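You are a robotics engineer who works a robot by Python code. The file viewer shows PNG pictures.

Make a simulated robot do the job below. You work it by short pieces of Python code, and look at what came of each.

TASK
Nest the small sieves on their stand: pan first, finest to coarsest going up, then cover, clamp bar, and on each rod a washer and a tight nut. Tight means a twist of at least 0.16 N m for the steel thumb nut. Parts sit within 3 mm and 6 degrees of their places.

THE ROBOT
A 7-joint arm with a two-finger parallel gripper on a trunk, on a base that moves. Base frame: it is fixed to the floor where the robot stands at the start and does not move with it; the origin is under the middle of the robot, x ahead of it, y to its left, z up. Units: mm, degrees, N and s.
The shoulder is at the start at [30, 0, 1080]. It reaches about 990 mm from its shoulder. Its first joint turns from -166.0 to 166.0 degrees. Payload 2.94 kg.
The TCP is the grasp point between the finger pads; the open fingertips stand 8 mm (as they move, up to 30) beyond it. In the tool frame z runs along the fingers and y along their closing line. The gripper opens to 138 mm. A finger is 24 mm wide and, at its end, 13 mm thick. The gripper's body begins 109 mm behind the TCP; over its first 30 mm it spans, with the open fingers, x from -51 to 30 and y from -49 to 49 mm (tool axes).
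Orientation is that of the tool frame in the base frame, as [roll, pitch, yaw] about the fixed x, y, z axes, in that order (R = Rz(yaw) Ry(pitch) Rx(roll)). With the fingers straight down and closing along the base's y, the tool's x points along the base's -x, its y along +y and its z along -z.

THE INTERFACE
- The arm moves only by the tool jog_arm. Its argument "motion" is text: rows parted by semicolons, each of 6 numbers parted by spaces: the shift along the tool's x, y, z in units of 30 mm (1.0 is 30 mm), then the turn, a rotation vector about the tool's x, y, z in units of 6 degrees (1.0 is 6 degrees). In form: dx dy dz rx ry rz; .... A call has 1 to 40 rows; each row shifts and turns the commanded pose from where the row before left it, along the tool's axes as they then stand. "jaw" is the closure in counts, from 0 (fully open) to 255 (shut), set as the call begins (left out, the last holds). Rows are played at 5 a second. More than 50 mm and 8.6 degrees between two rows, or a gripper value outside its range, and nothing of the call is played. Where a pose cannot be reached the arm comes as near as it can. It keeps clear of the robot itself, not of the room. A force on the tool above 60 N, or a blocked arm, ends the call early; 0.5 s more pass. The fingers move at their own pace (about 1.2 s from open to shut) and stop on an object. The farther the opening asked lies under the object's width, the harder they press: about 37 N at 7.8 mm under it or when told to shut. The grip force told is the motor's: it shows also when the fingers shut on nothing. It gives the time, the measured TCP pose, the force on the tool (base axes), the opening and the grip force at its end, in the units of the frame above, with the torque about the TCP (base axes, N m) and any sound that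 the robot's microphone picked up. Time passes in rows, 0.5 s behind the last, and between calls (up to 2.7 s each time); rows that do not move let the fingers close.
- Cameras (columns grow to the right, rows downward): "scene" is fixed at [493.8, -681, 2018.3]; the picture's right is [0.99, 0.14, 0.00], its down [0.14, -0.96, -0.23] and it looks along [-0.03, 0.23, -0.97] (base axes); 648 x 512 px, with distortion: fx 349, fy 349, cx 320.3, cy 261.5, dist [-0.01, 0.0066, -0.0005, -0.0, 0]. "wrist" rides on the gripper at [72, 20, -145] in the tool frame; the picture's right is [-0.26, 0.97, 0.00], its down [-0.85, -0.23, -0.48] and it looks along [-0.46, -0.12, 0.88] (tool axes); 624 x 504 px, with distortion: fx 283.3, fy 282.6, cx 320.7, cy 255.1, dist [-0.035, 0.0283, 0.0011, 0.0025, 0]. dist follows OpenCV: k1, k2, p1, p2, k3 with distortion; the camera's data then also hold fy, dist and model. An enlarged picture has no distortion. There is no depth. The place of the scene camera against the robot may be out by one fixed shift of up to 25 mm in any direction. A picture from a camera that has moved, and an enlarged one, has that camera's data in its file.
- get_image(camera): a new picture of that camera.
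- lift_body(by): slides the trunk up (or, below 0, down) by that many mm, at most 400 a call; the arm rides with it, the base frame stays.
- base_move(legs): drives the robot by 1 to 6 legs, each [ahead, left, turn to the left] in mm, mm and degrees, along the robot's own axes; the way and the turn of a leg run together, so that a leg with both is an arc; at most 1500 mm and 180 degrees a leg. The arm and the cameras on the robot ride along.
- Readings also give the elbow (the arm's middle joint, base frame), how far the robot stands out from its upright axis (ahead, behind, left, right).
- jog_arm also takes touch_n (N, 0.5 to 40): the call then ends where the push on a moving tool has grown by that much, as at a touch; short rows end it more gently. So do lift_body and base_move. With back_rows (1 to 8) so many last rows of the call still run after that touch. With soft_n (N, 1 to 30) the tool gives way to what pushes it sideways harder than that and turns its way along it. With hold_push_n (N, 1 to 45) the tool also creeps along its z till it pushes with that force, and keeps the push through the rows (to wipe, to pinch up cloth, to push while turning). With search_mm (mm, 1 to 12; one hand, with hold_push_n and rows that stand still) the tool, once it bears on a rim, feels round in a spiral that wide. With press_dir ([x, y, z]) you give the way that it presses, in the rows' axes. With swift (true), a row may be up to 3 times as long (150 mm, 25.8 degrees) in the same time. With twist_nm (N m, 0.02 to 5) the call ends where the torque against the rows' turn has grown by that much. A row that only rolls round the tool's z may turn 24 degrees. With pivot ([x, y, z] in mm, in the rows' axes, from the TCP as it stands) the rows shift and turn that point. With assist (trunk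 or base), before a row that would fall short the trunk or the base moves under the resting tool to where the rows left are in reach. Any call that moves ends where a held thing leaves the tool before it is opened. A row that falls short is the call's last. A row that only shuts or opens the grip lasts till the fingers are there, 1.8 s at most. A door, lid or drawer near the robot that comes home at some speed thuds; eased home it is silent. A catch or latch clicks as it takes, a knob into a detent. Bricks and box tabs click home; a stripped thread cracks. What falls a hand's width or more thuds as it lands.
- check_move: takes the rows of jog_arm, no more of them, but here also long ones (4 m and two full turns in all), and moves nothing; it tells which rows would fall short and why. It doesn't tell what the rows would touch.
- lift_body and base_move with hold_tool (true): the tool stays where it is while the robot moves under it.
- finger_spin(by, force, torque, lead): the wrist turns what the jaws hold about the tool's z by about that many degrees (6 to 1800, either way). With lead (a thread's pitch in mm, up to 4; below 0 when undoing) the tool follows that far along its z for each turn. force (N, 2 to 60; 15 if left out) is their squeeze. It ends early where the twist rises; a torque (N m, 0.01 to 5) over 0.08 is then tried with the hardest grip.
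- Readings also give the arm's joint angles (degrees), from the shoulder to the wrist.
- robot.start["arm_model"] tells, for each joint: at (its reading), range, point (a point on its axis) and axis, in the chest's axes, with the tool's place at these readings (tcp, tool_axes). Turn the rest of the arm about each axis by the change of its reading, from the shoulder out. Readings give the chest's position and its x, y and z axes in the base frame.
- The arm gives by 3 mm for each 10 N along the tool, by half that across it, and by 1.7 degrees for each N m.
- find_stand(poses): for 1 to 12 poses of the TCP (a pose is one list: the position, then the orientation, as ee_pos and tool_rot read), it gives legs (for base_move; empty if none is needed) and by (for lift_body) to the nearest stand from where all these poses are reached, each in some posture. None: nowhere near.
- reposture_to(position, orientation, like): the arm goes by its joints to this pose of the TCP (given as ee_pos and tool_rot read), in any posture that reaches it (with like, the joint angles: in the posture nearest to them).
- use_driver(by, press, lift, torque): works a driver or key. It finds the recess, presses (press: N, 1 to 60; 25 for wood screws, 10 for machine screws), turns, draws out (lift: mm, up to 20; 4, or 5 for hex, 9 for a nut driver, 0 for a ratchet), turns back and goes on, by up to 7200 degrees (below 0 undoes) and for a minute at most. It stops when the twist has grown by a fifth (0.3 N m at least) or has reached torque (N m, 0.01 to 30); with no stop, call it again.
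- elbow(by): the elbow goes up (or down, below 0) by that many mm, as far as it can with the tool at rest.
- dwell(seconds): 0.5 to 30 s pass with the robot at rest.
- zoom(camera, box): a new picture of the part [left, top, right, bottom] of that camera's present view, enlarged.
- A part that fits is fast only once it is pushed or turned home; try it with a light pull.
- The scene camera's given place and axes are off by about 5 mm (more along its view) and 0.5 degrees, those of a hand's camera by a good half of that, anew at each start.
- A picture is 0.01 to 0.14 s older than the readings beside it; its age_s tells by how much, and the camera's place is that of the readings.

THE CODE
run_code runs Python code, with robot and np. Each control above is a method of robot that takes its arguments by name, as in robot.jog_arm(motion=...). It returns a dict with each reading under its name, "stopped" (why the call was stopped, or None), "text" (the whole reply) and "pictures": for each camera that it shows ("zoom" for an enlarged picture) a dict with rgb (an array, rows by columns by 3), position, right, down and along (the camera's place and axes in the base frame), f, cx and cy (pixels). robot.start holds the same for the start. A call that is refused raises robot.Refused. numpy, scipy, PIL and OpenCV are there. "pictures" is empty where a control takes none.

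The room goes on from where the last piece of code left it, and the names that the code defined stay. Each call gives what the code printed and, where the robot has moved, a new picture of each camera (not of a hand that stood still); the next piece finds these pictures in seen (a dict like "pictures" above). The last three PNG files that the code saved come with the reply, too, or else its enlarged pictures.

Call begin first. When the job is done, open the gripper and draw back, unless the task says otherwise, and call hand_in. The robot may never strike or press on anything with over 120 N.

Request:
begin()

```text
The code runs in /workdir/runs/start0.
t: 0.0
ee_pos: [-2.8, -402.2, 1083.0]
tool_rot: [180.0, 0.0, 180.0]
ft_force: [0.0, -0.3, -0.6]
torque: [-0.02, 0.03, -0.01]
gripper_width: 138.0
grip_force: 0.1
joint angles: [103.1, 4.4, 8.9, 104.7, -0.7, 71.0, -94.0]
elbow: [20.3, -62.2, 1436.6]
trunk travel left (down, up): [-300.0, 154.0]
robot x, y, heading: [3.3, -1.1, -0.0]
stands out: [283.0, 283.0, 283.0, 495.0]
chest position: [-0.4, 0.4, 1080.5]
chest axes: [[1.0, 0.0, 0.0], [0.0, 1.0, 0.0], [0.0, 0.0, 1.0]]
at 0 s; pictures: scene, wrist
```

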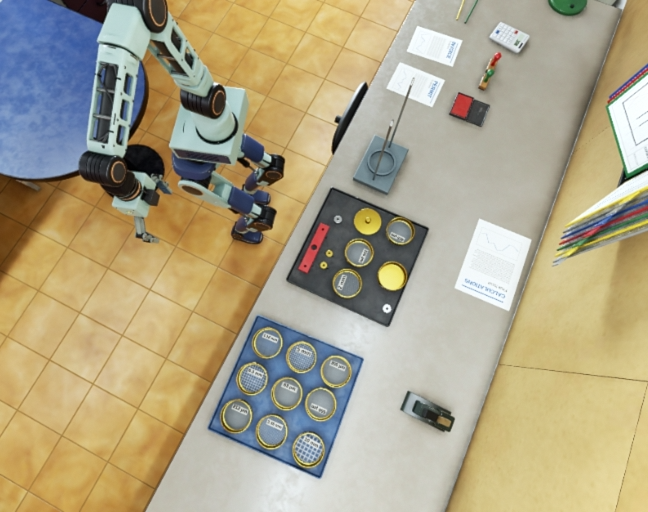

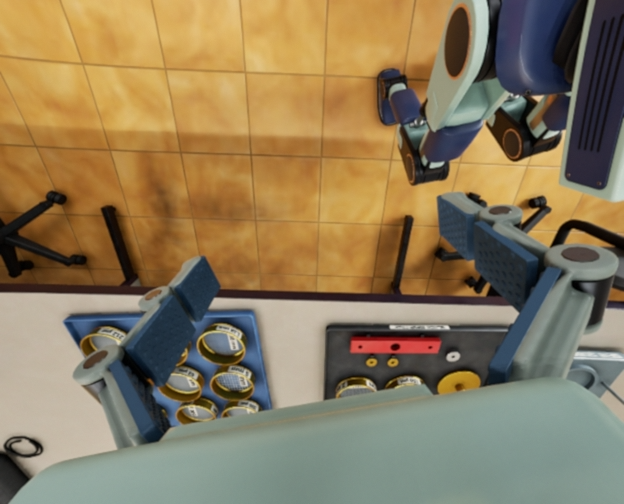

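```python
print(robot.start.keys())
print(robot.start['text'])
print(robot.start['arm_model'])
for k,v in robot.start['pictures'].items():
    print(k,{a:b for a,b in v.items() if a!='rgb'})
from PIL import Image
def save(p,name):
    Image.fromarray(np.asarray(p['rgb']).astype(np.uint8)).save(name)
r=robot.zoom(camera='scene',box=[280,180,440,335]); save(r['pictures']['zoom'],'z1.png')
print({a:b for a,b in r['pictures']['zoom'].items() if a!='rgb'}, r['pictures']['zoom']['rgb'].shape)
r=robot.zoom(camera='scene',box=[200,310,375,485]); save(r['pictures']['zoom'],'z2.png')
r=robot.zoom(camera='scene',box=[330,60,460,200]); save(r['pictures']['zoom'],'z3.png')
```

```text
dict_keys(['stopped', 'text', 't', 'ee_pos', 'tool_rot', 'ft_force', 'torque', 'gripper_width', 'grip_force', 'joint angles', 'elbow', 'trunk travel left (down, up)', 'robot x, y, heading', 'stands out', 'chest position', 'chest axes', 'pictures', 'arm_model'])
t: 0.0
ee_pos: [-2.8, -402.2, 1083.0]
tool_rot: [180.0, 0.0, 180.0]
ft_force: [0.0, -0.3, -0.6]
torque: [-0.02, 0.03, -0.01]
gripper_width: 138.0
grip_force: 0.1
joint angles: [103.1, 4.4, 8.9, 104.7, -0.7, 71.0, -94.0]
elbow: [20.3, -62.2, 1436.6]
trunk travel left (down, up): [-300.0, 154.0]
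robot x, y, heading: [3.3, -1.1, -0.0]
stands out: [283.0, 283.0, 283.0, 495.0]
chest position: [-0.4, 0.4, 1080.5]
chest axes: [[1.0, 0.0, 0.0], [0.0, 1.0, 0.0], [0.0, 0.0, 1.0]]
{'at': [103.12, 4.35, 8.87, 104.66, -0.72, 71.04, -94.05], 'range': [[-164.0, 164.0], [-84.0, 118.0], [-147.0, 147.0], [2.0, 147.0], [-164.0, 164.0], [-115.0, 115.0], [-172.0, 172.0]], 'point': [[30.0, 0.0, -140.0], [30.0, 0.0, 0.0], [28.1, -8.0, 107.7], [21.3, -60.6, 356.4], [12.6, -177.4, 352.3], [-3.3, -401.9, 275.0], [-3.3, -401.9, 205.0]], 'axis': [[0.0, 0.0, -1.0], [0.9739, -0.227, 0.0], [-0.0172, -0.074, 0.9971], [0.9971, -0.0746, 0.0117], [-0.0667, -0.9434, -0.325], [0.9975, -0.0705, -0.0002], [-0.0002, 0.0, -1.0]], 'slides': [False, False, False, False, False, False, False], 'tcp': [-3.3, -401.9, 3.0], 'tool_axes': [[-1.0, 0.0, 0.0002], [0.0, 1.0, 0.0], [-0.0002, 0.0, -1.0]]}
scene {'position': array([ 493.8, -681. , 2018.3]), 'right': array([0.9895, 0.1445, 0.    ]), 'down': array([ 0.1406, -0.9624, -0.2324]), 'along': array([-0.0336,  0.2299, -0.9726]), 'f': 349.0, 'cx': 320.3, 'cy': 261.5, 'fy': 349.0, 'dist': array([-0.01  ,  0.0066, -0.0005, -0.    ,  0.    ]), 'model': 'radial', 'age_s': 0.035}
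wrist {'position': array([ -75.1, -382.4, 1227. ]), 'right': array([0.2625, 0.965 , 0.0012]), 'down': array([ 0.848 , -0.2312,  0.4769]), 'along': array([ 0.4605, -0.1241, -0.879 ]), 'f': 283.3, 'cx': 320.7, 'cy': 255.1, 'fy': 282.6, 'dist': array([-0.035 ,  0.0283,  0.0011,  0.0025,  0.    ]), 'model': 'radial', 'age_s': 0.013}
{'position': array([ 493.8, -681. , 2018.3]), 'right': array([0.9895, 0.1445, 0.    ]), 'down': array([ 0.1406, -0.9624, -0.2324]), 'along': array([-0.0336,  0.2299, -0.9726]), 'f': 1153.7, 'cx': 192.4, 'cy': 269.7, 'age_s': 0.035} (513, 648, 3)
at 0 s; pictures: z1.png, z2.png, z3.png
```

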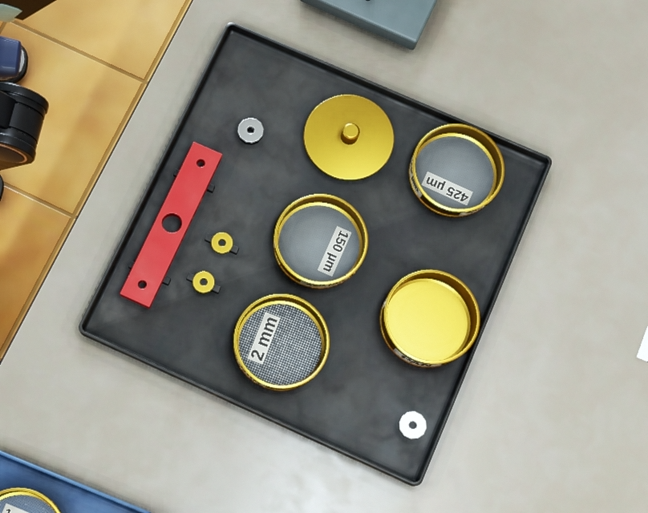

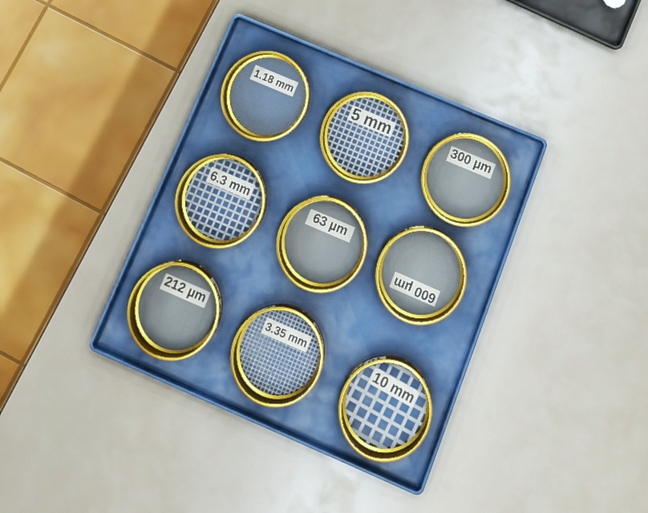

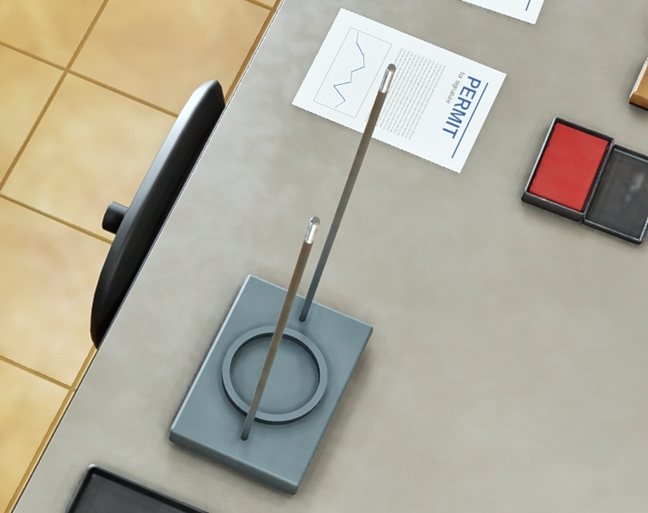

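```python
r=robot.zoom(camera='wrist',box=[320,290,520,410]); save(r['pictures']['zoom'],'z1.png')
r=robot.zoom(camera='wrist',box=[50,290,290,430]); save(r['pictures']['zoom'],'z2.png')
r=robot.zoom(camera='wrist',box=[540,330,624,410]); save(r['pictures']['zoom'],'z3.png')
```

```text
at 0 s; pictures: z1.png, z2.png, z3.png
```

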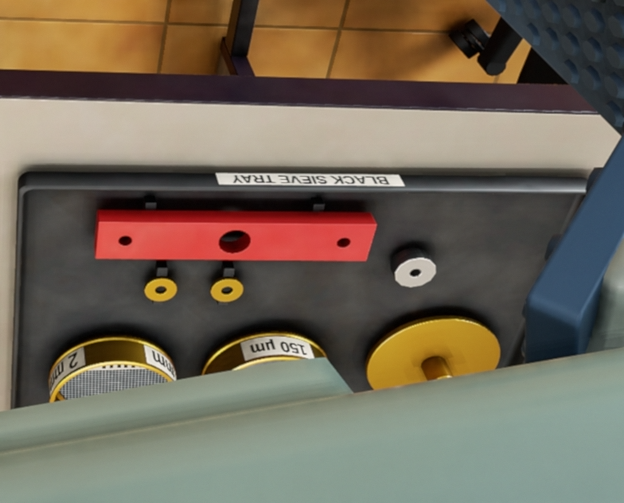

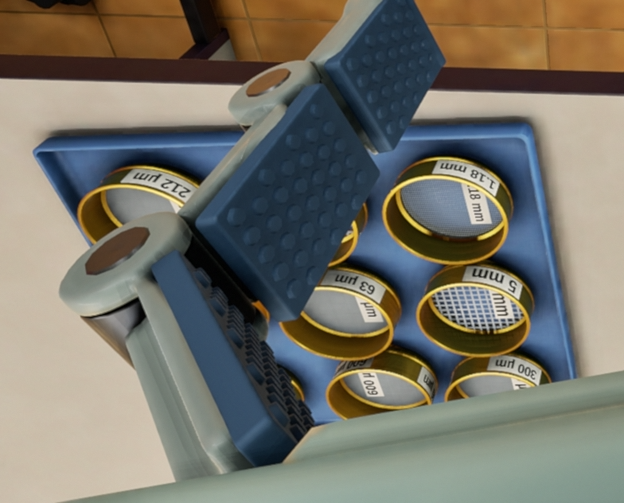

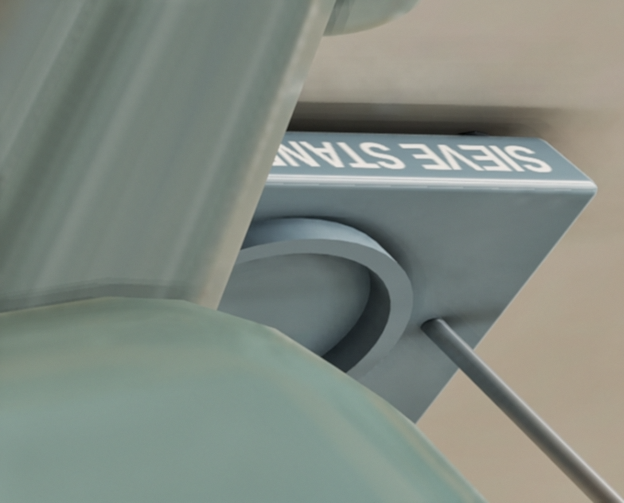

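```python
import cv2
from scipy.spatial.transform import Rotation as Rot
def camK(p):
    return np.array([[p['f'],0,p['cx']],[0,p.get('fy',p['f']),p['cy']],[0,0,1.]])
def camR(p):
    return np.array([p['right'],p['down'],p['along']],float)
def ray(p,uv):
    d=np.array(p.get('dist',np.zeros(5)),float)
    n=cv2.undistortPoints(np.array([[uv]],float),camK(p),d)[0,0]
    v=camR(p).T@np.array([n[0],n[1],1.]); return np.array(p['position'],float),v/np.linalg.norm(v)
def atz(p,uv,z):
    o,v=ray(p,uv); return o+v*(z-o[2])/v[2]
def proj(p,X):
    X=np.atleast_2d(np.array(X,float)); c=(X-p['position'])@camR(p).T
    uv,_=cv2.projectPoints(c,np.zeros(3),np.zeros(3),camK(p),np.array(p.get('dist',np.zeros(5)),float))
    return uv[:,0,:]
def tri(obs):
    A=np.zeros((3,3));b=np.zeros(3);rs=[]
    for p,uv in obs:
        o,v=ray(p,uv);M=np.eye(3)-np.outer(v,v);A+=M;b+=M@o;rs.append((o,M))
    X=np.linalg.solve(A,b);return X,[round(float(np.linalg.norm(M@(X-o))),2) for o,M in rs]
np.set_printoptions(precision=2,suppress=True,linewidth=160)
s1=robot.zoom(camera='scene',box=[280,180,440,335])['pictures']['zoom']
s2=robot.zoom(camera='scene',box=[200,310,375,485])['pictures']['zoom']
s3=robot.zoom(camera='scene',box=[330,60,460,200])['pictures']['zoom']
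w1=robot.zoom(camera='wrist',box=[320,290,520,410])['pictures']['zoom']
w3=robot.zoom(camera='wrist',box=[540,330,624,410])['pictures']['zoom']
print('bar hole',tri([(s1,(142,284)),(w1,(125,240))]))
print('bar hole',tri([(s1,(201,163)),(w1,(344,242))]))
print('washer',tri([(s1,(203,282)),(w1,(160,289))]))
print('washer',tri([(s1,(222,243)),(w1,(226,289))]))
print('nut',tri([(s1,(250,130)),(w1,(415,272))]))
print('rod foot',tri([(s3,(303,319)),(w3,(428,324))]))
print('stand corner',tri([(s3,(249,275)),(w3,(596,188))]))
```

```text
bar hole (array([ 397.85, -417.89,  785.51]), [4.43, 4.43])
bar hole (array([ 442.58, -270.27,  783.2 ]), [4.56, 4.56])
washer (array([ 463.55, -403.83,  776.16]), [4.32, 4.32])
washer (array([ 478.31, -356.6 ,  774.65]), [4.52, 4.52])
nut (array([ 492.1 , -221.8 ,  778.54]), [4.71, 4.71])
rod foot (array([654.48, 102.71, 787.17]), [4.95, 4.95])
stand corner (array([591.52, 147.83, 786.45]), [4.95, 4.95])
at 0 s; pictures: 010_zoom.png, 011_zoom.png, 012_zoom.png
```

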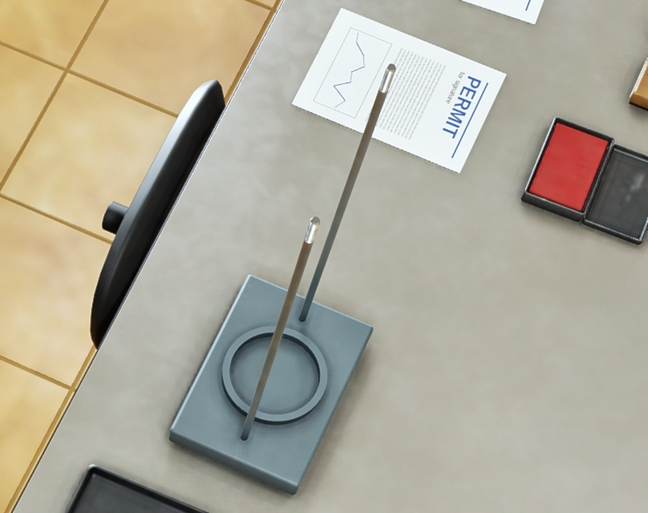

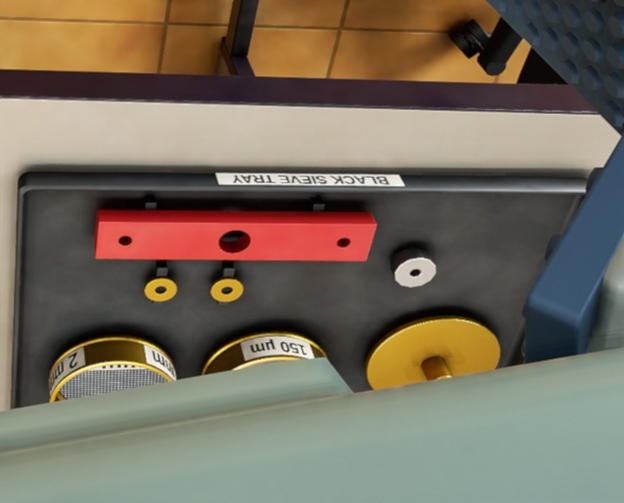

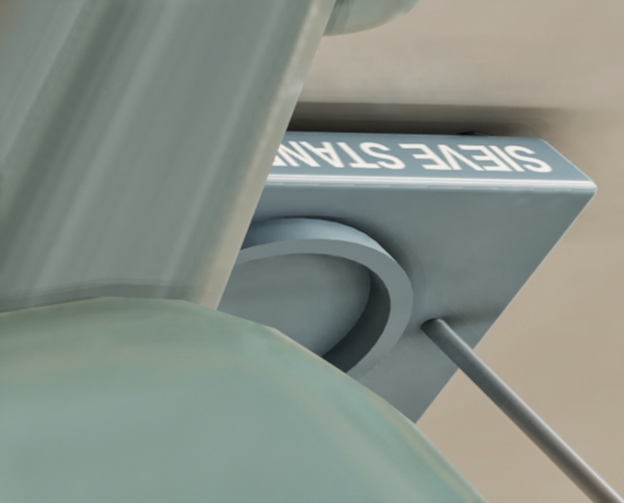

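```python
S=robot.start['pictures']['scene']
for uv in [(415,0),(330,170),(148,510),(620,10),(447,510)]: print('edge',atz(S,uv,755))
for n,uv in dict(rodA=(303,319),rodB=(245,437),ring=(275,375),c1=(249,275),c2=(373,327),c3=(295,488),c4=(170,435)).items(): print(n,atz(s3,uv,787))
for foot,top in [((303,319),(392,68)),((245,437),(315,220))]:
    F=atz(s3,foot,787)
    best=min((np.linalg.norm(atz(s3,top,z)[:2]-F[:2]),z) for z in range(800,1400))
    print('top',best)
for n,uv in dict(cover=(349,137),s425=(457,168),s150=(321,240),s2=(281,342),pan=(431,318),nut1=(250,130),nut2=(412,425)).items(): print(n,atz(s1,uv,790))
print('diam',np.linalg.norm(atz(s1,(234,342),795)-atz(s1,(329,342),795)))
for n,uv in dict(a118=(265,96),a5=(365,137),a300=(466,180),a63m=(220,201),a63u=(322,245),a600=(421,277),a212=(173,313),a335=(277,358),a10=(385,411)).items(): print(n,atz(s2,uv,795))
```

```text
edge [699.71 889.61 755.  ]
edge [434.27  -7.12 755.  ]
edge [   23.82 -1269.43   755.  ]
edge [1617.29  963.67  755.  ]
edge [  968.36 -1131.38   755.  ]
rodA [653.62 108.52 787.  ]
rodB [606.96 -38.24 787.  ]
ring [630.7   37.93 787.  ]
c1 [590.26 153.19 787.  ]
c2 [729.05 109.83 787.  ]
c3 [664.81 -88.27 787.  ]
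c4 [528.61 -47.37 787.  ]
top (np.float64(1.0042147717938872), 1151)
top (np.float64(0.17566349763898315), 1151)
cover [ 603.58 -213.23  790.  ]
s425 [ 727.24 -232.21  790.  ]
s150 [ 586.66 -336.91  790.  ]
s2 [ 557.51 -456.18  790.  ]
pan [ 715.03 -406.55  790.  ]
nut1 [ 492.21 -221.07  790.  ]
nut2 [ 706.3  -524.56  790.  ]
diam 102.04043556310745
a118 [ 313.35 -700.98  795.  ]
a5 [ 436.44 -729.81  795.  ]
a300 [ 558.76 -760.13  795.  ]
a63m [ 283.43 -823.54  795.  ]
a63u [ 406.78 -853.47  795.  ]
a600 [ 522.66 -870.85  795.  ]
a212 [ 254.08 -948.1   795.  ]
a335 [ 377.17 -976.85  795.  ]
a10 [  503.5  -1012.32   795.  ]
at 0 s; pictures: none, as the robot has not moved
```

```python
r=robot.zoom(camera='scene',box=[65,130,205,255]); save(r['pictures']['zoom'],'z1.png'); h1=r['pictures']['zoom']
r=robot.zoom(camera='scene',box=[365,290,410,325]); save(r['pictures']['zoom'],'z2.png')
r=robot.zoom(camera='scene',box=[315,200,360,235]); save(r['pictures']['zoom'],'z3.png')
print(proj(h1,[[-2.8,-402.2,1083],[-2.8,-402.2,1083+109],[-2.8,-402.2,1083+202],[-2.8,-402.2,1083+272],[-75,-382,1227]]))
```

```text
[[433.52 365.17]
 [355.57 303.4 ]
 [272.59 237.65]
 [196.5  177.36]
 [218.54 233.15]]
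at 0 s; pictures: z1.png, z2.png, z3.png
```

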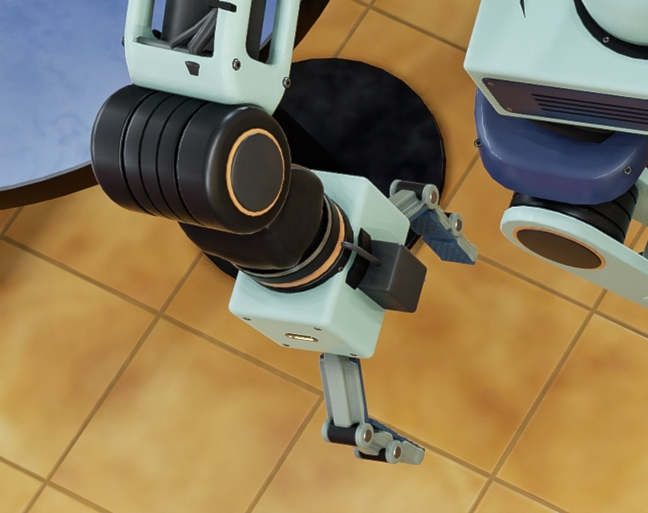

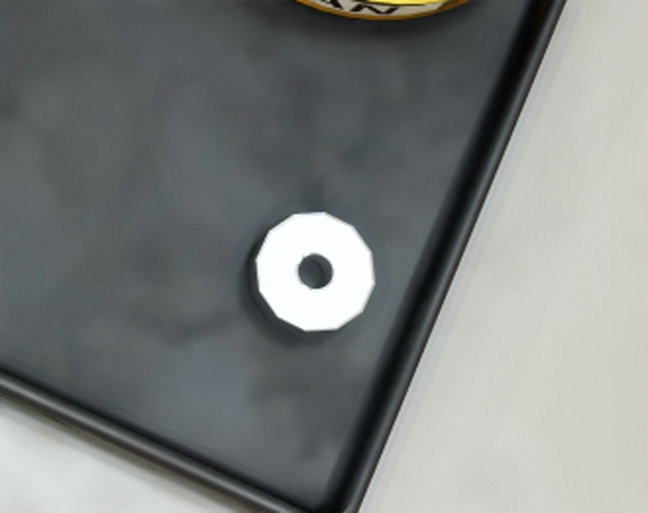

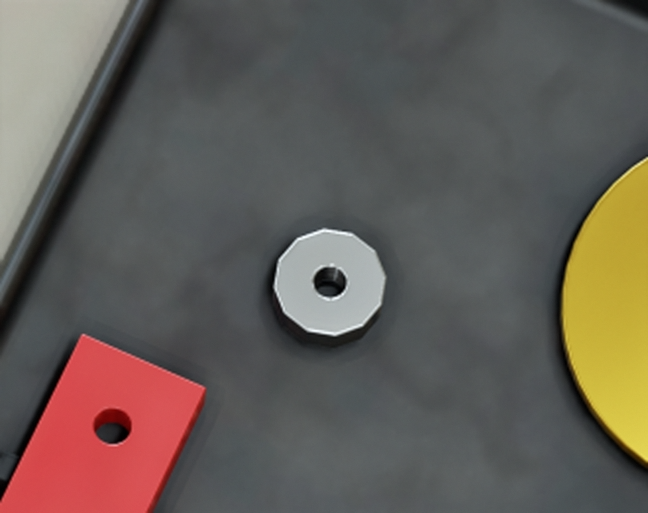

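```python
W0=robot.start['pictures']['wrist']
HD=-17.3
def uv_(X):
    c,s=np.cos(np.radians(HD)),np.sin(np.radians(HD)); X=np.array(X,float)
    return np.array([c*X[0]+s*X[1],-s*X[0]+c*X[1],*X[2:]])
def xy_(U):
    c,s=np.cos(np.radians(HD)),np.sin(np.radians(HD)); U=np.array(U,float)
    return np.array([c*U[0]-s*U[1],s*U[0]+c*U[1],*U[2:]])
for n,uv,z in [('footA',(409,216),20),('footB',(108,207),20),('chairR',(55,195),40),('chairR2',(80,260),40),('chairL',(541,202),40),('chairL2',(440,255),40),('edge',(20,285),740),('edge',(480,297),740),('edge',(20,293),760),('edge',(480,304),760),('rfoot',(385,120),30)]:
    print(n,uv_(atz(W0,uv,z)))
for uv in [(362,84),(336,150),(337,119)]:
    for z in (700,850,1000): print('chairback',z,uv_(atz(S,uv,z)))
print(robot.jog_arm(motion='0 0 0 0 0 0')['text'])
```

```text
footA [480.55  29.1   20.  ]
footB [  483.29 -1328.24    20.  ]
chairR [  429.49 -1522.42    40.  ]
chairR2 [  753.5  -1537.15    40.  ]
chairL [386.68 585.2   40.  ]
chairL2 [664.38 207.19  40.  ]
edge [  398.77 -1003.52   740.  ]
edge [395.88 -33.17 740.  ]
edge [ 404.12 -987.39  760.  ]
edge [399.26 -42.17 760.  ]
rfoot [  90.47 -137.85   30.  ]
chairback 700 [355.05 589.22 700.  ]
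chairback 850 [391.34 464.9  850.  ]
chairback 1000 [ 427.62  340.59 1000.  ]
chairback 700 [388.92 244.07 700.  ]
chairback 850 [421.35 159.03 850.  ]
chairback 1000 [ 453.79   73.98 1000.  ]
chairback 700 [329.88 380.86 700.  ]
chairback 850 [369.04 280.25 850.  ]
chairback 1000 [ 408.19  179.64 1000.  ]
t: 0.3
ee_pos: [-2.8, -402.2, 1083.1]
tool_rot: [180.0, 0.0, 180.0]
ft_force: [-0.1, -0.4, 0.1]
mean force: [0.11, 0.21, -0.11]
torque: [-0.01, 0.0, 0.0]
gripper_width: 138.0
grip_force: 0.1
joint angles: [103.1, 4.3, 8.9, 104.6, -0.7, 71.0, -94.1]
elbow: [20.3, -62.2, 1436.6]
joints allow a turn about the tool's z of: [260.0, -80.0]
trunk travel left (down, up): [-300.0, 154.0]
robot x, y, heading: [3.3, -1.1, -0.0]
stands out: [283.0, 283.0, 283.0, 495.0]
chest position: [-0.4, 0.4, 1080.5]
chest axes: [[1.0, 0.0, 0.0], [0.0, 1.0, 0.0], [0.0, 0.0, 1.0]]
at 0 s; pictures: scene, wrist
```

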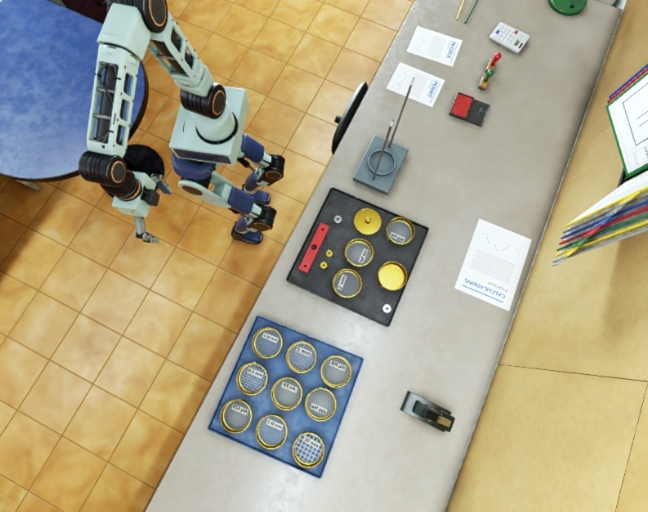

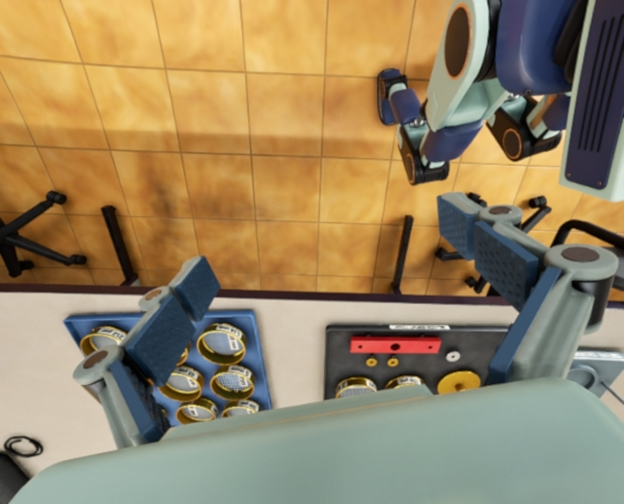

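```python
ST={}
def upd(r):
    global ST
    ST=r; return r
def Rm(rpy): return Rot.from_euler('xyz',rpy,degrees=True).as_matrix()
def pose(r=None):
    r=r or ST
    return np.array(r['ee_pos'],float),Rm(r['tool_rot'])
def Rdown(a,tilt_y=0,tilt_x=0):
    # a: azimuth of tool x in table frame
    t=np.radians(a+HD); x=np.array([np.cos(t),np.sin(t),0]); z=np.array([0,0,-1.]); y=np.cross(z,x)
    return np.column_stack([x,y,z])@Rot.from_euler('yx',[tilt_y,tilt_x],degrees=True).as_matrix()
def rows_for(p0,R0,way,step=30,astep=6,ease=True):
    rows=[];p,R=p0.copy(),R0.copy()
    for P1,R1 in way:
        P1=np.array(P1,float); R1=R if R1 is None else R1
        d=P1-p; rv=Rot.from_matrix(R.T@R1).as_rotvec()
        n=max(1,int(np.ceil(max(np.linalg.norm(d)/step,np.degrees(np.linalg.norm(rv))/astep)-1e-6)))
        w=np.ones(n)
        if ease and n>=3: w=np.r_[0.5,np.ones(n-1),0.5]
        fr=np.cumsum(w)/w.sum(); pa,Ra=p.copy(),R.copy()
        for f in fr:
            pn=pa+d*f; Rn=Ra@Rot.from_rotvec(rv*f).as_matrix()
            rows.append(np.r_[R.T@(pn-p)/30,np.degrees(Rot.from_matrix(R.T@Rn).as_rotvec())/6]); p,R=pn,Rn
    return rows
def fmt(rows): return '; '.join(' '.join('%.5f'%v for v in r) for r in rows)
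def brief(r=None):
    r=r or ST; p,R=pose(r)
    ax=np.degrees(np.arctan2(R[1,0],R[0,0]))-HD
    return 'uvz %s a %.1f zax %s F %s T %s w %.1f gf %.1f stop %s'%(uv_(p),ax%360,np.degrees(uv_(R[:,2])[:2]),uv_(r.get('mean force',r['ft_force'])),uv_(r['torque']),r['gripper_width'],r['grip_force'],r['stopped'])
def jog(rows,**k):
    return upd(robot.jog_arm(motion=fmt(rows),**k))
def still(n=1,**k): return jog([np.zeros(6)]*n,**k)
def check(way,step=30):
    p,R=pose(); rows=rows_for(p,R,way,step=1e5,astep=1e5,ease=False)
    return robot.check_move(motion=fmt(rows))['text']
def go(way,step=30,astep=6,**k):
    p,R=pose(); rows=rows_for(p,R,way,step,astep)
    for i in range(0,len(rows),40):
        r=jog(rows[i:i+40],**k)
        if r['stopped']: print('STOP',r['stopped']); break
    return r
def base(legs,**k): return upd(robot.base_move(legs=legs,**k))
r=base([[0,0,HD]]); print(r['text'])
r=base([[55,-130,0]]); print(r['text'])
print(brief())
print(check([(xy_([480,-150,1000]),Rdown(180))]))
```

```text
t: 1.8
ee_pos: [-122.2, -383.1, 1082.5]
tool_rot: [180.0, 0.1, 162.8]
ft_force: [-0.2, -0.4, 0.2]
torque: [0.02, 0.01, -0.01]
gripper_width: 138.0
grip_force: 0.0
joint angles: [103.1, 4.4, 8.9, 104.6, -0.7, 71.0, -94.1]
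elbow: [2.8, -63.6, 1434.3]
trunk travel left (down, up): [-300.0, 154.0]
robot x, y, heading: [0.1, 1.3, -17.1]
stands out: [283.0, 283.0, 283.0, 495.0]
chest position: [-0.4, 0.4, 1080.5]
chest axes: [[0.9557, -0.2943, 0.0], [0.2943, 0.9557, 0.0], [0.0, 0.0, 1.0]]
t: 3.7
ee_pos: [-107.5, -523.1, 1083.6]
tool_rot: [180.0, 0.1, 162.7]
ft_force: [-0.4, -0.8, 0.4]
torque: [-0.02, 0.04, -0.01]
gripper_width: 138.0
grip_force: 0.1
joint angles: [103.1, 4.4, 8.9, 104.6, -0.7, 71.1, -94.0]
elbow: [17.3, -203.2, 1437.1]
trunk travel left (down, up): [-300.0, 154.0]
robot x, y, heading: [19.2, -142.6, -17.3]
stands out: [283.0, 283.0, 283.0, 495.0]
chest position: [16.3, -140.6, 1080.5]
chest axes: [[0.9554, -0.2954, 0.0], [0.2954, 0.9554, -0.0002], [0.0001, 0.0002, 1.0]]
uvz [  52.92 -531.4  1083.6 ] a 180.0 zax [0.1 0. ] F [-0.14 -0.88  0.4 ] T [-0.03  0.03 -0.01] w 138.0 gf 0.1 stop None
every row is in reach
at 4 s; pictures: scene, wrist
```

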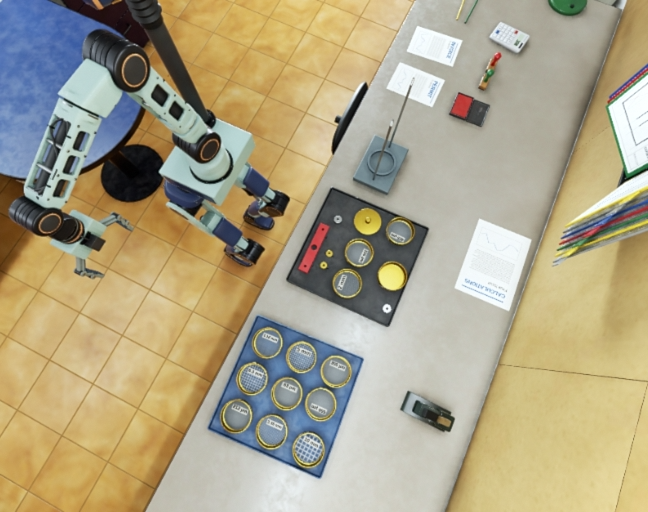

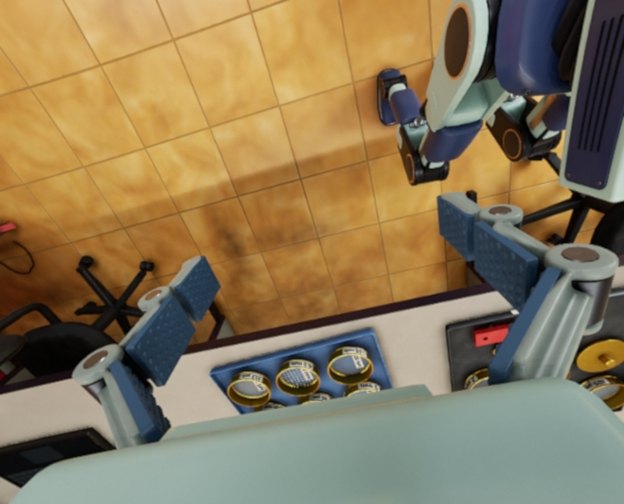

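```python
r=go([(xy_([400,-450,1050]),Rdown(180)),(xy_([580,-170,950]),Rdown(180))],step=40); print(r['text']); print(brief())
r=robot.zoom(camera='scene',box=[100,0,300,200]); save(r['pictures']['zoom'],'z1.png')
```

```text
t: 8.1
ee_pos: [503.4, -333.6, 945.7]
tool_rot: [-179.9, -0.2, 162.7]
ft_force: [0.1, 0.9, 0.4]
torque: [0.01, 0.0, 0.0]
gripper_width: 138.0
grip_force: 0.0
joint angles: [31.1, 30.0, 35.1, 98.4, -20.0, 58.1, 11.2]
elbow: [197.6, -290.5, 1376.8]
joints allow a turn about the tool's z of: [220.0, -210.0]
trunk travel left (down, up): [-300.0, 154.0]
robot x, y, heading: [19.3, -142.9, -17.3]
stands out: [576.0, 283.0, 283.0, 283.0]
chest position: [16.3, -141.0, 1080.5]
chest axes: [[0.9554, -0.2954, 0.0], [0.2954, 0.9554, -0.0001], [0.0, 0.0001, 1.0]]
uvz [ 579.83 -168.81  945.7 ] a 180.0 zax [-0.2 -0.1] F [-0.17  0.89  0.4 ] T [0.01 0.   0.  ] w 138.0 gf 0.0 stop None
at 8 s; pictures: scene, wrist, z1.png
```

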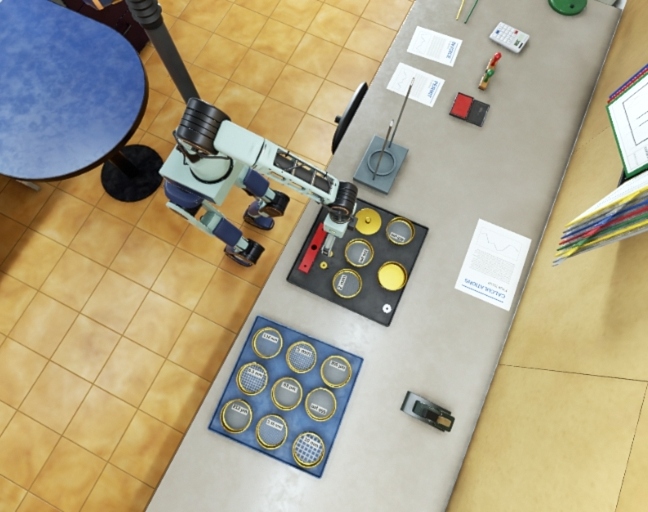

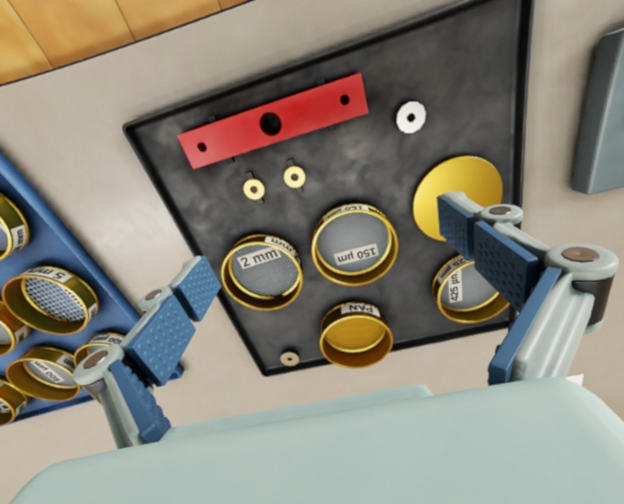

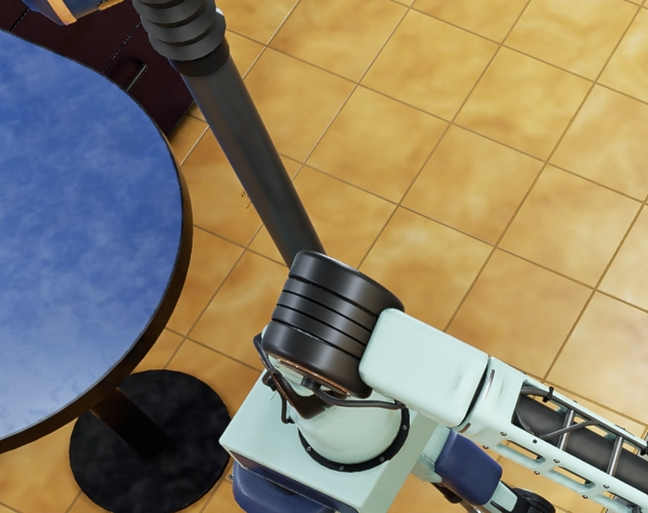

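```python
def zoom(box,name=None,cam='wrist'):
    p=robot.zoom(camera=cam,box=[float(b) for b in box])['pictures']['zoom']
    if name: save(p,name)
    return p
def img(cam='wrist'): return robot.get_image(camera=cam)['pictures'][cam]
zoom([305,290,410,375],'z1.png'); zoom([210,195,410,320],'z2.png'); zoom([170,60,440,220],'z3.png')
print(still(2)['ee_pos']); print(still(2)['ee_pos'])
r=go([(xy_([580,-170,950]),Rdown(180))]); print(brief())
```

```text
[503.6, -333.6, 946.0]
[503.5, -333.7, 946.1]
uvz [ 580.1  -169.67  952.3 ] a 180.1 zax [ 0. -0.] F [0.1  0.35 0.4 ] T [-0.01 -0.   -0.01] w 138.0 gf 0.1 stop None
at 10 s; pictures: scene, wrist, z1.png, z2.png, z3.png
```

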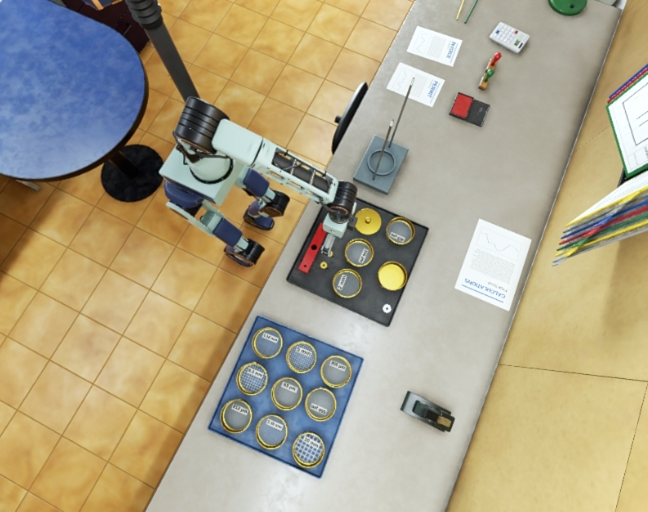

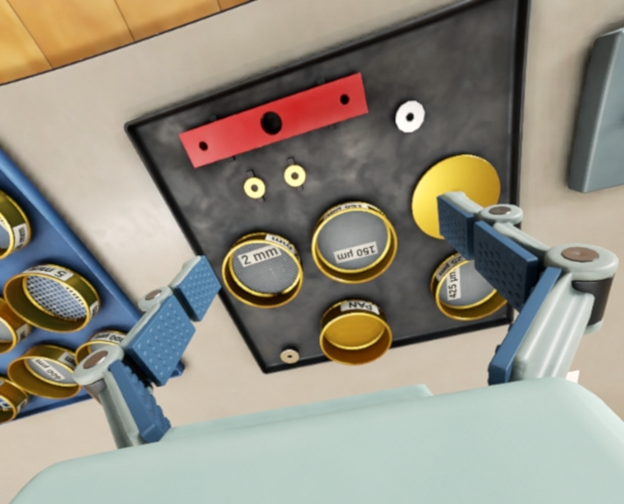

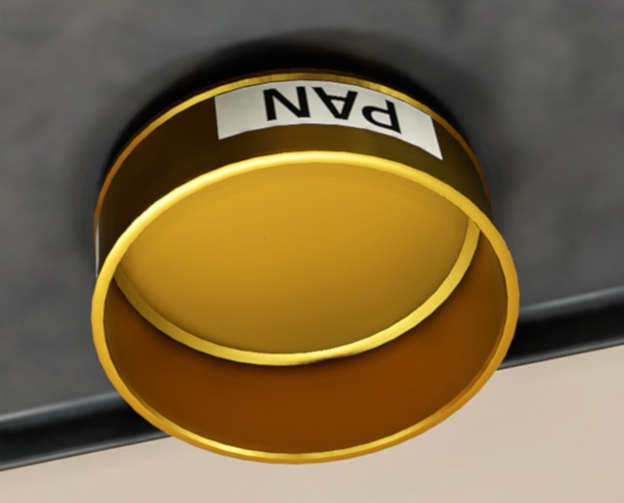

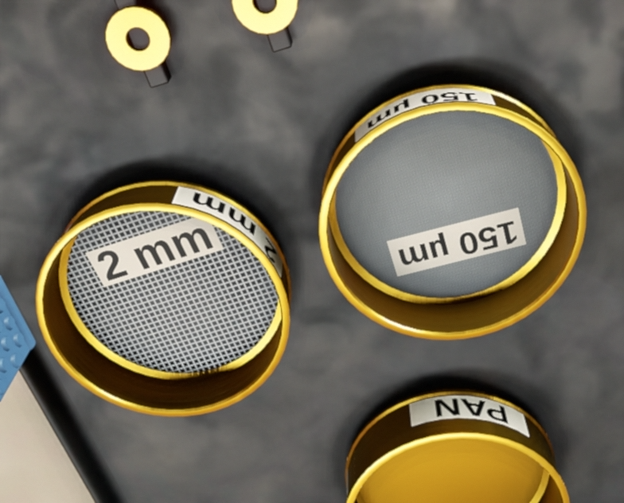

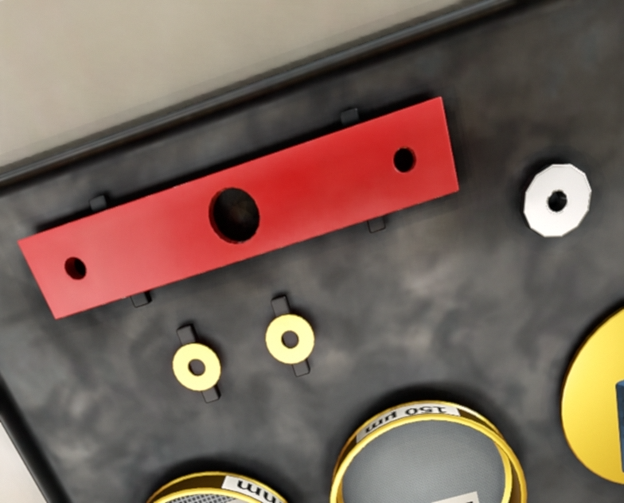

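```python
def rel(d,rv=(0,0,0),**k):
    p,R=pose(); d=xy_(d)
    return jog([np.r_[R.T@d/30,np.array(rv)/6]],**k)
p0=uv_(pose()[0])
for d in [(0,0,0),(0,0,-1),(0,0,-1),(0,0,-1),(0,0,-1),(0,0,-1),(0,0,1),(0,0,1),(0,0,1),(0,0,1),(0,0,1),(1,0,0),(1,0,0),(1,0,0),(-1,0,0),(-1,0,0),(-1,0,0),(0,1,0),(0,1,0),(0,1,0),(0,-1,0),(0,-1,0),(0,-1,0),(0,0,-30),(0,0,0),(0,0,30),(0,0,0)]:
    r=rel(d); print(d,uv_(pose()[0])-p0,r['tool_rot'],r['chest position'],r['t'])
```

```text
(0, 0, 0) [ 0.03 -0.1  -0.1 ] [-180.0, 0.0, 162.8] [16.3, -141.1, 1080.4] 10.0
(0, 0, -1) [ 0.96 -1.06 -2.  ] [-180.0, 0.0, 162.8] [16.3, -141.1, 1080.4] 10.6
(0, 0, -1) [ 0.96 -1.06 -2.  ] [-180.0, 0.0, 162.8] [16.3, -141.1, 1080.4] 10.8
(0, 0, -1) [ 1.43 -1.23 -2.2 ] [-180.0, 0.0, 162.8] [16.3, -141.1, 1080.4] 11.2
(0, 0, -1) [-0.14 -0.57 -3.3 ] [-180.0, 0.0, 162.8] [16.3, -141.1, 1080.4] 11.7
(0, 0, -1) [ 0.72 -0.3  -6.2 ] [-180.0, 0.0, 162.8] [16.3, -141.1, 1080.4] 12.2
(0, 0, 1) [ 1.46 -1.33 -3.6 ] [-180.0, 0.0, 162.8] [16.3, -141.1, 1080.4] 12.8
(0, 0, 1) [-0.77 -0.55 -3.4 ] [-180.0, 0.0, 162.8] [16.2, -141.0, 1080.4] 13.4
(0, 0, 1) [ 0.95 -1.38 -2.4 ] [-180.0, 0.0, 162.8] [16.3, -141.1, 1080.4] 13.8
(0, 0, 1) [ 0.55 -0.77 -0.7 ] [-180.0, 0.0, 162.8] [16.3, -141.0, 1080.5] 14.2
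(0, 0, 1) [-0.02 -2.62 -0.7 ] [-180.0, 0.0, 162.8] [16.3, -141.1, 1080.4] 14.7
(1, 0, 0) [ 2.9  -2.24  1.  ] [-180.0, 0.0, 162.8] [16.4, -141.1, 1080.4] 15.2
(1, 0, 0) [ 0.92 -2.96  0.3 ] [-180.0, 0.0, 162.8] [16.3, -141.1, 1080.4] 15.6
(1, 0, 0) [ 1.93 -1.81 -1.8 ] [-180.0, 0.0, 162.8] [16.4, -141.1, 1080.4] 16.0
(-1, 0, 0) [ 2.51 -2.67 -0.3 ] [-180.0, 0.0, 162.8] [16.2, -141.1, 1080.4] 16.5
(-1, 0, 0) [ 0.9  -2.55 -1.1 ] [-180.0, 0.0, 162.8] [16.2, -141.0, 1080.4] 17.0
(-1, 0, 0) [ 0.48 -1.21 -0.7 ] [-180.0, 0.0, 162.8] [16.3, -141.0, 1080.4] 17.5
(0, 1, 0) [-0.06  0.19 -0.4 ] [-180.0, 0.0, 162.8] [16.3, -141.0, 1080.4] 17.9
(0, 1, 0) [-1.58  0.03  0.6 ] [-180.0, 0.0, 162.8] [16.2, -141.0, 1080.4] 18.3
(0, 1, 0) [ 0.31  2.71 -1.2 ] [-180.0, 0.0, 162.8] [16.3, -141.0, 1080.4] 18.6
(0, -1, 0) [1.34 0.73 0.4 ] [-180.0, 0.0, 162.8] [16.3, -141.1, 1080.4] 19.2
(0, -1, 0) [ 0.19  0.06 -0.1 ] [-180.0, 0.0, 162.8] [16.2, -141.1, 1080.4] 19.5
(0, -1, 0) [ 0.36  0.53 -0.4 ] [-180.0, 0.0, 162.8] [16.3, -141.1, 1080.4] 20.0
(0, 0, -30) [ -1.04  -0.01 -30.5 ] [-180.0, -0.1, 162.8] [16.0, -140.9, 1080.5] 20.6
(0, 0, 0) [ -0.79  -0.14 -30.6 ] [-180.0, 0.0, 162.8] [16.3, -141.0, 1080.4] 20.8
(0, 0, 30) [ 1.92 -0.45 -0.5 ] [-180.0, 0.1, 162.8] [16.5, -141.1, 1080.7] 21.5
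(0, 0, 0) [ 0.52 -0.99 -0.4 ] [-180.0, 0.0, 162.8] [16.3, -141.1, 1080.7] 21.8
at 22 s; pictures: scene, wrist
```

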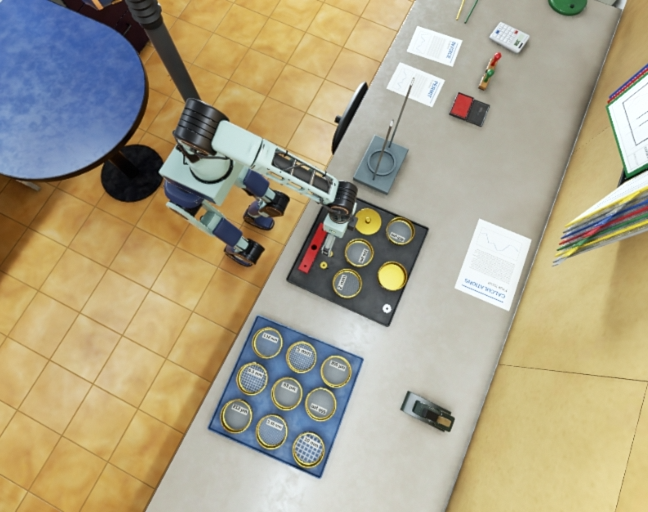

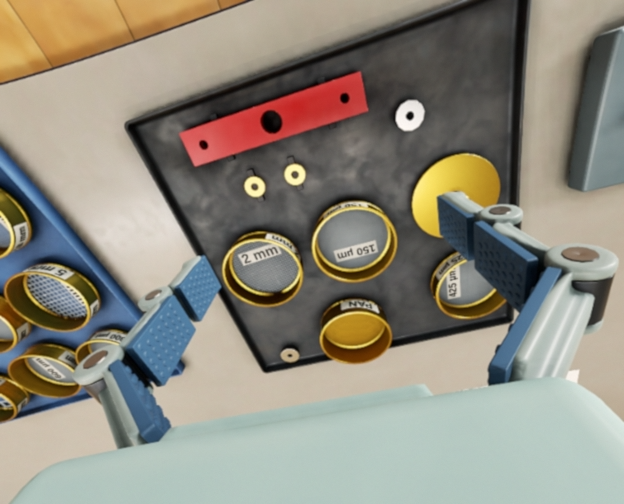

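```python
from scipy.optimize import least_squares
from scipy.ndimage import map_coordinates, gaussian_filter, gaussian_filter1d
CAM0=np.array([72,20,-145.])
def circ(C,r,n=None,N=72,th=None):
    th=np.linspace(0,2*np.pi,N,endpoint=False) if th is None else th
    n=np.array([0,0,1.]) if n is None else np.array(n,float)/np.linalg.norm(n)
    e1=np.cross([0,1,0],n);e1/=np.linalg.norm(e1);e2=np.cross(n,e1)
    return np.array(C)+r*(np.outer(np.cos(th),e1)+np.outer(np.sin(th),e2))
def zoom_on(C,rad,name=None,W=None):
    W=W or img()
    uv=proj(W,circ(C,rad)); lo=uv.min(0); hi=uv.max(0)
    c=(lo+hi)/2; h=np.maximum((hi-lo)/2,8)
    box=[max(0,c[0]-h[0]),max(0,c[1]-h[1]),min(623,c[0]+h[0]),min(503,c[1]+h[1])]
    return zoom(box,name)
def samp(I,uv): return map_coordinates(I,[uv[...,1],uv[...,0]],order=1,mode='nearest')
def edges(p,I,C,r,w,sign,n=None,N=90,dr=0.05,sm=2,th=None):
    th=np.linspace(0,2*np.pi,N,endpoint=False) if th is None else th
    rs=np.arange(r-w,r+w+1e-6,dr)
    P=np.stack([circ(C,x,n,th=th) for x in rs],1)
    uv=proj(p,P.reshape(-1,3)).reshape(len(th),len(rs),2)
    v=samp(I,uv); g=gaussian_filter1d(v,sm,axis=1,order=1)
    g=np.abs(g) if sign==0 else g*sign
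    k=g.argmax(1); i=np.arange(len(th))
    H,Wd=I.shape; e=uv[i,k]
    ok=(k>0)&(k<len(rs)-1)&(e[:,0]>2)&(e[:,0]<Wd-3)&(e[:,1]>2)&(e[:,1]<H-3)
    return e[ok],g[i,k][ok],th[ok]
def rays(p,uv):
    nn=cv2.undistortPoints(np.array(uv,float).reshape(-1,1,2),camK(p),np.array(p.get('dist',np.zeros(5)),float))[:,0]
    v=np.c_[nn,np.ones(len(nn))]@camR(p); return np.array(p['position'],float),v
def onplane(p,uv,C,n=(0,0,1)):
    o,v=rays(p,uv); n=np.array(n,float); t=((np.array(C)-o)@n)/(v@n); return o+v*t[:,None]
def fit2d(P,c0,r0,fixr=False,fs=0.1):
    f=lambda x: np.linalg.norm(P[:,:2]-x[:2],axis=1)-(r0 if fixr else x[2])
    s=least_squares(f,np.r_[c0[:2],r0],loss='cauchy',f_scale=fs); return s.x,np.median(np.abs(f(s.x)))
def gray(p,w=(.5,.5,0)): return gaussian_filter(np.asarray(p['rgb'],float)@np.array(w,float),1.0)
def fitdisc(p,C,r,sign,I=None,ws=(3,1.2),N=72):
    I=gray(p) if I is None else I; C=np.array(C,float)
    for w in ws:
        e,g,th=edges(p,I,C,r,w,sign,N=N); x,res=fit2d(onplane(p,e,C),C,r); C[:2]=x[:2]; r=x[2]
    return C,r,res
def tocam(p,X): return camR(p)@(np.array(X)-p['position'])
W=img(); Cw=atz(W,(294,174),775); print(Cw)
fixedcam=None
for d in [(0,0,0),(1,0,0),(1,0,0),(1,0,0),(-1,0,0),(-1,0,0),(-1,0,0),(0,.5,0),(0,.5,0),(0,.5,0),(0,-.5,0),(0,-.5,0),(0,-.5,0),(0,0,-30),(0,0,30),(30,0,0),(-30,0,0),(0,0,0),(0,0,0)]:
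    r=rel(d); p=zoom_on(Cw,18); C,rr,res=fitdisc(p,Cw,11,-1)
    print(d,'cam rel washer',uv_(p['position']-C),'r %.2f res %.3f'%(rr,res),'reading',uv_(pose()[0]))
save(p,'z1.png')
```

```text
[ 483.22 -358.12  775.  ]
(0, 0, 0) cam rel washer [-60.19  46.36 320.3 ] r 11.53 res 0.032 reading [ 580.62 -170.66  951.9 ]
(1, 0, 0) cam rel washer [-60.57  45.4  321.1 ] r 11.57 res 0.029 reading [ 582.36 -172.21  952.3 ]
(1, 0, 0) cam rel washer [-59.95  46.14 321.6 ] r 11.58 res 0.025 reading [ 582.73 -170.73  951.4 ]
(1, 0, 0) cam rel washer [-58.78  46.79 321.9 ] r 11.58 res 0.033 reading [ 583.5 -170.5  952. ]
(-1, 0, 0) cam rel washer [-58.96  46.3  321.1 ] r 11.60 res 0.028 reading [ 582.78 -171.56  950.4 ]
(-1, 0, 0) cam rel washer [-60.14  46.72 322.  ] r 11.59 res 0.028 reading [ 582.59 -169.94  953.  ]
(-1, 0, 0) cam rel washer [-61.8   46.68 320.7 ] r 11.57 res 0.029 reading [ 580.35 -171.16  951.4 ]
(0, 0.5, 0) cam rel washer [-61.5   46.51 320.6 ] r 11.56 res 0.026 reading [ 580.35 -171.16  951.3 ]
(0, 0.5, 0) cam rel washer [-61.44  48.43 320.  ] r 11.55 res 0.030 reading [ 580.97 -168.77  951.5 ]
(0, 0.5, 0) cam rel washer [-62.14  48.65 322.4 ] r 11.58 res 0.033 reading [ 579.91 -166.38  952.7 ]
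(0, -0.5, 0) cam rel washer [-62.35  47.79 322.5 ] r 11.58 res 0.032 reading [ 580.37 -170.21  952.4 ]
(0, -0.5, 0) cam rel washer [-62.3   47.88 322.5 ] r 11.58 res 0.030 reading [ 580.37 -170.21  952.4 ]
(0, -0.5, 0) cam rel washer [-61.97  46.3  321.6 ] r 11.57 res 0.027 reading [ 579.93 -170.14  953.1 ]
(0, 0, -30) cam rel washer [-63.17  46.18 292.1 ] r 11.52 res 0.033 reading [ 579.84 -170.17  923.2 ]
(0, 0, 30) cam rel washer [-61.88  45.78 321.3 ] r 11.60 res 0.027 reading [ 581.25 -172.03  951.6 ]
(30, 0, 0) cam rel washer [-32.61  44.37 320.6 ] r 11.54 res 0.031 reading [ 611.04 -172.5   951.5 ]
(-30, 0, 0) cam rel washer [-62.84  46.17 320.  ] r 11.60 res 0.030 reading [ 580.57 -171.51  949.7 ]
(0, 0, 0) cam rel washer [-62.66  46.31 320.7 ] r 11.57 res 0.027 reading [ 580.35 -171.48  950.  ]
(0, 0, 0) cam rel washer [-62.45  46.36 320.7 ] r 11.58 res 0.030 reading [ 580.44 -171.45  949.9 ]
at 31 s; pictures: scene, wrist, z1.png
```

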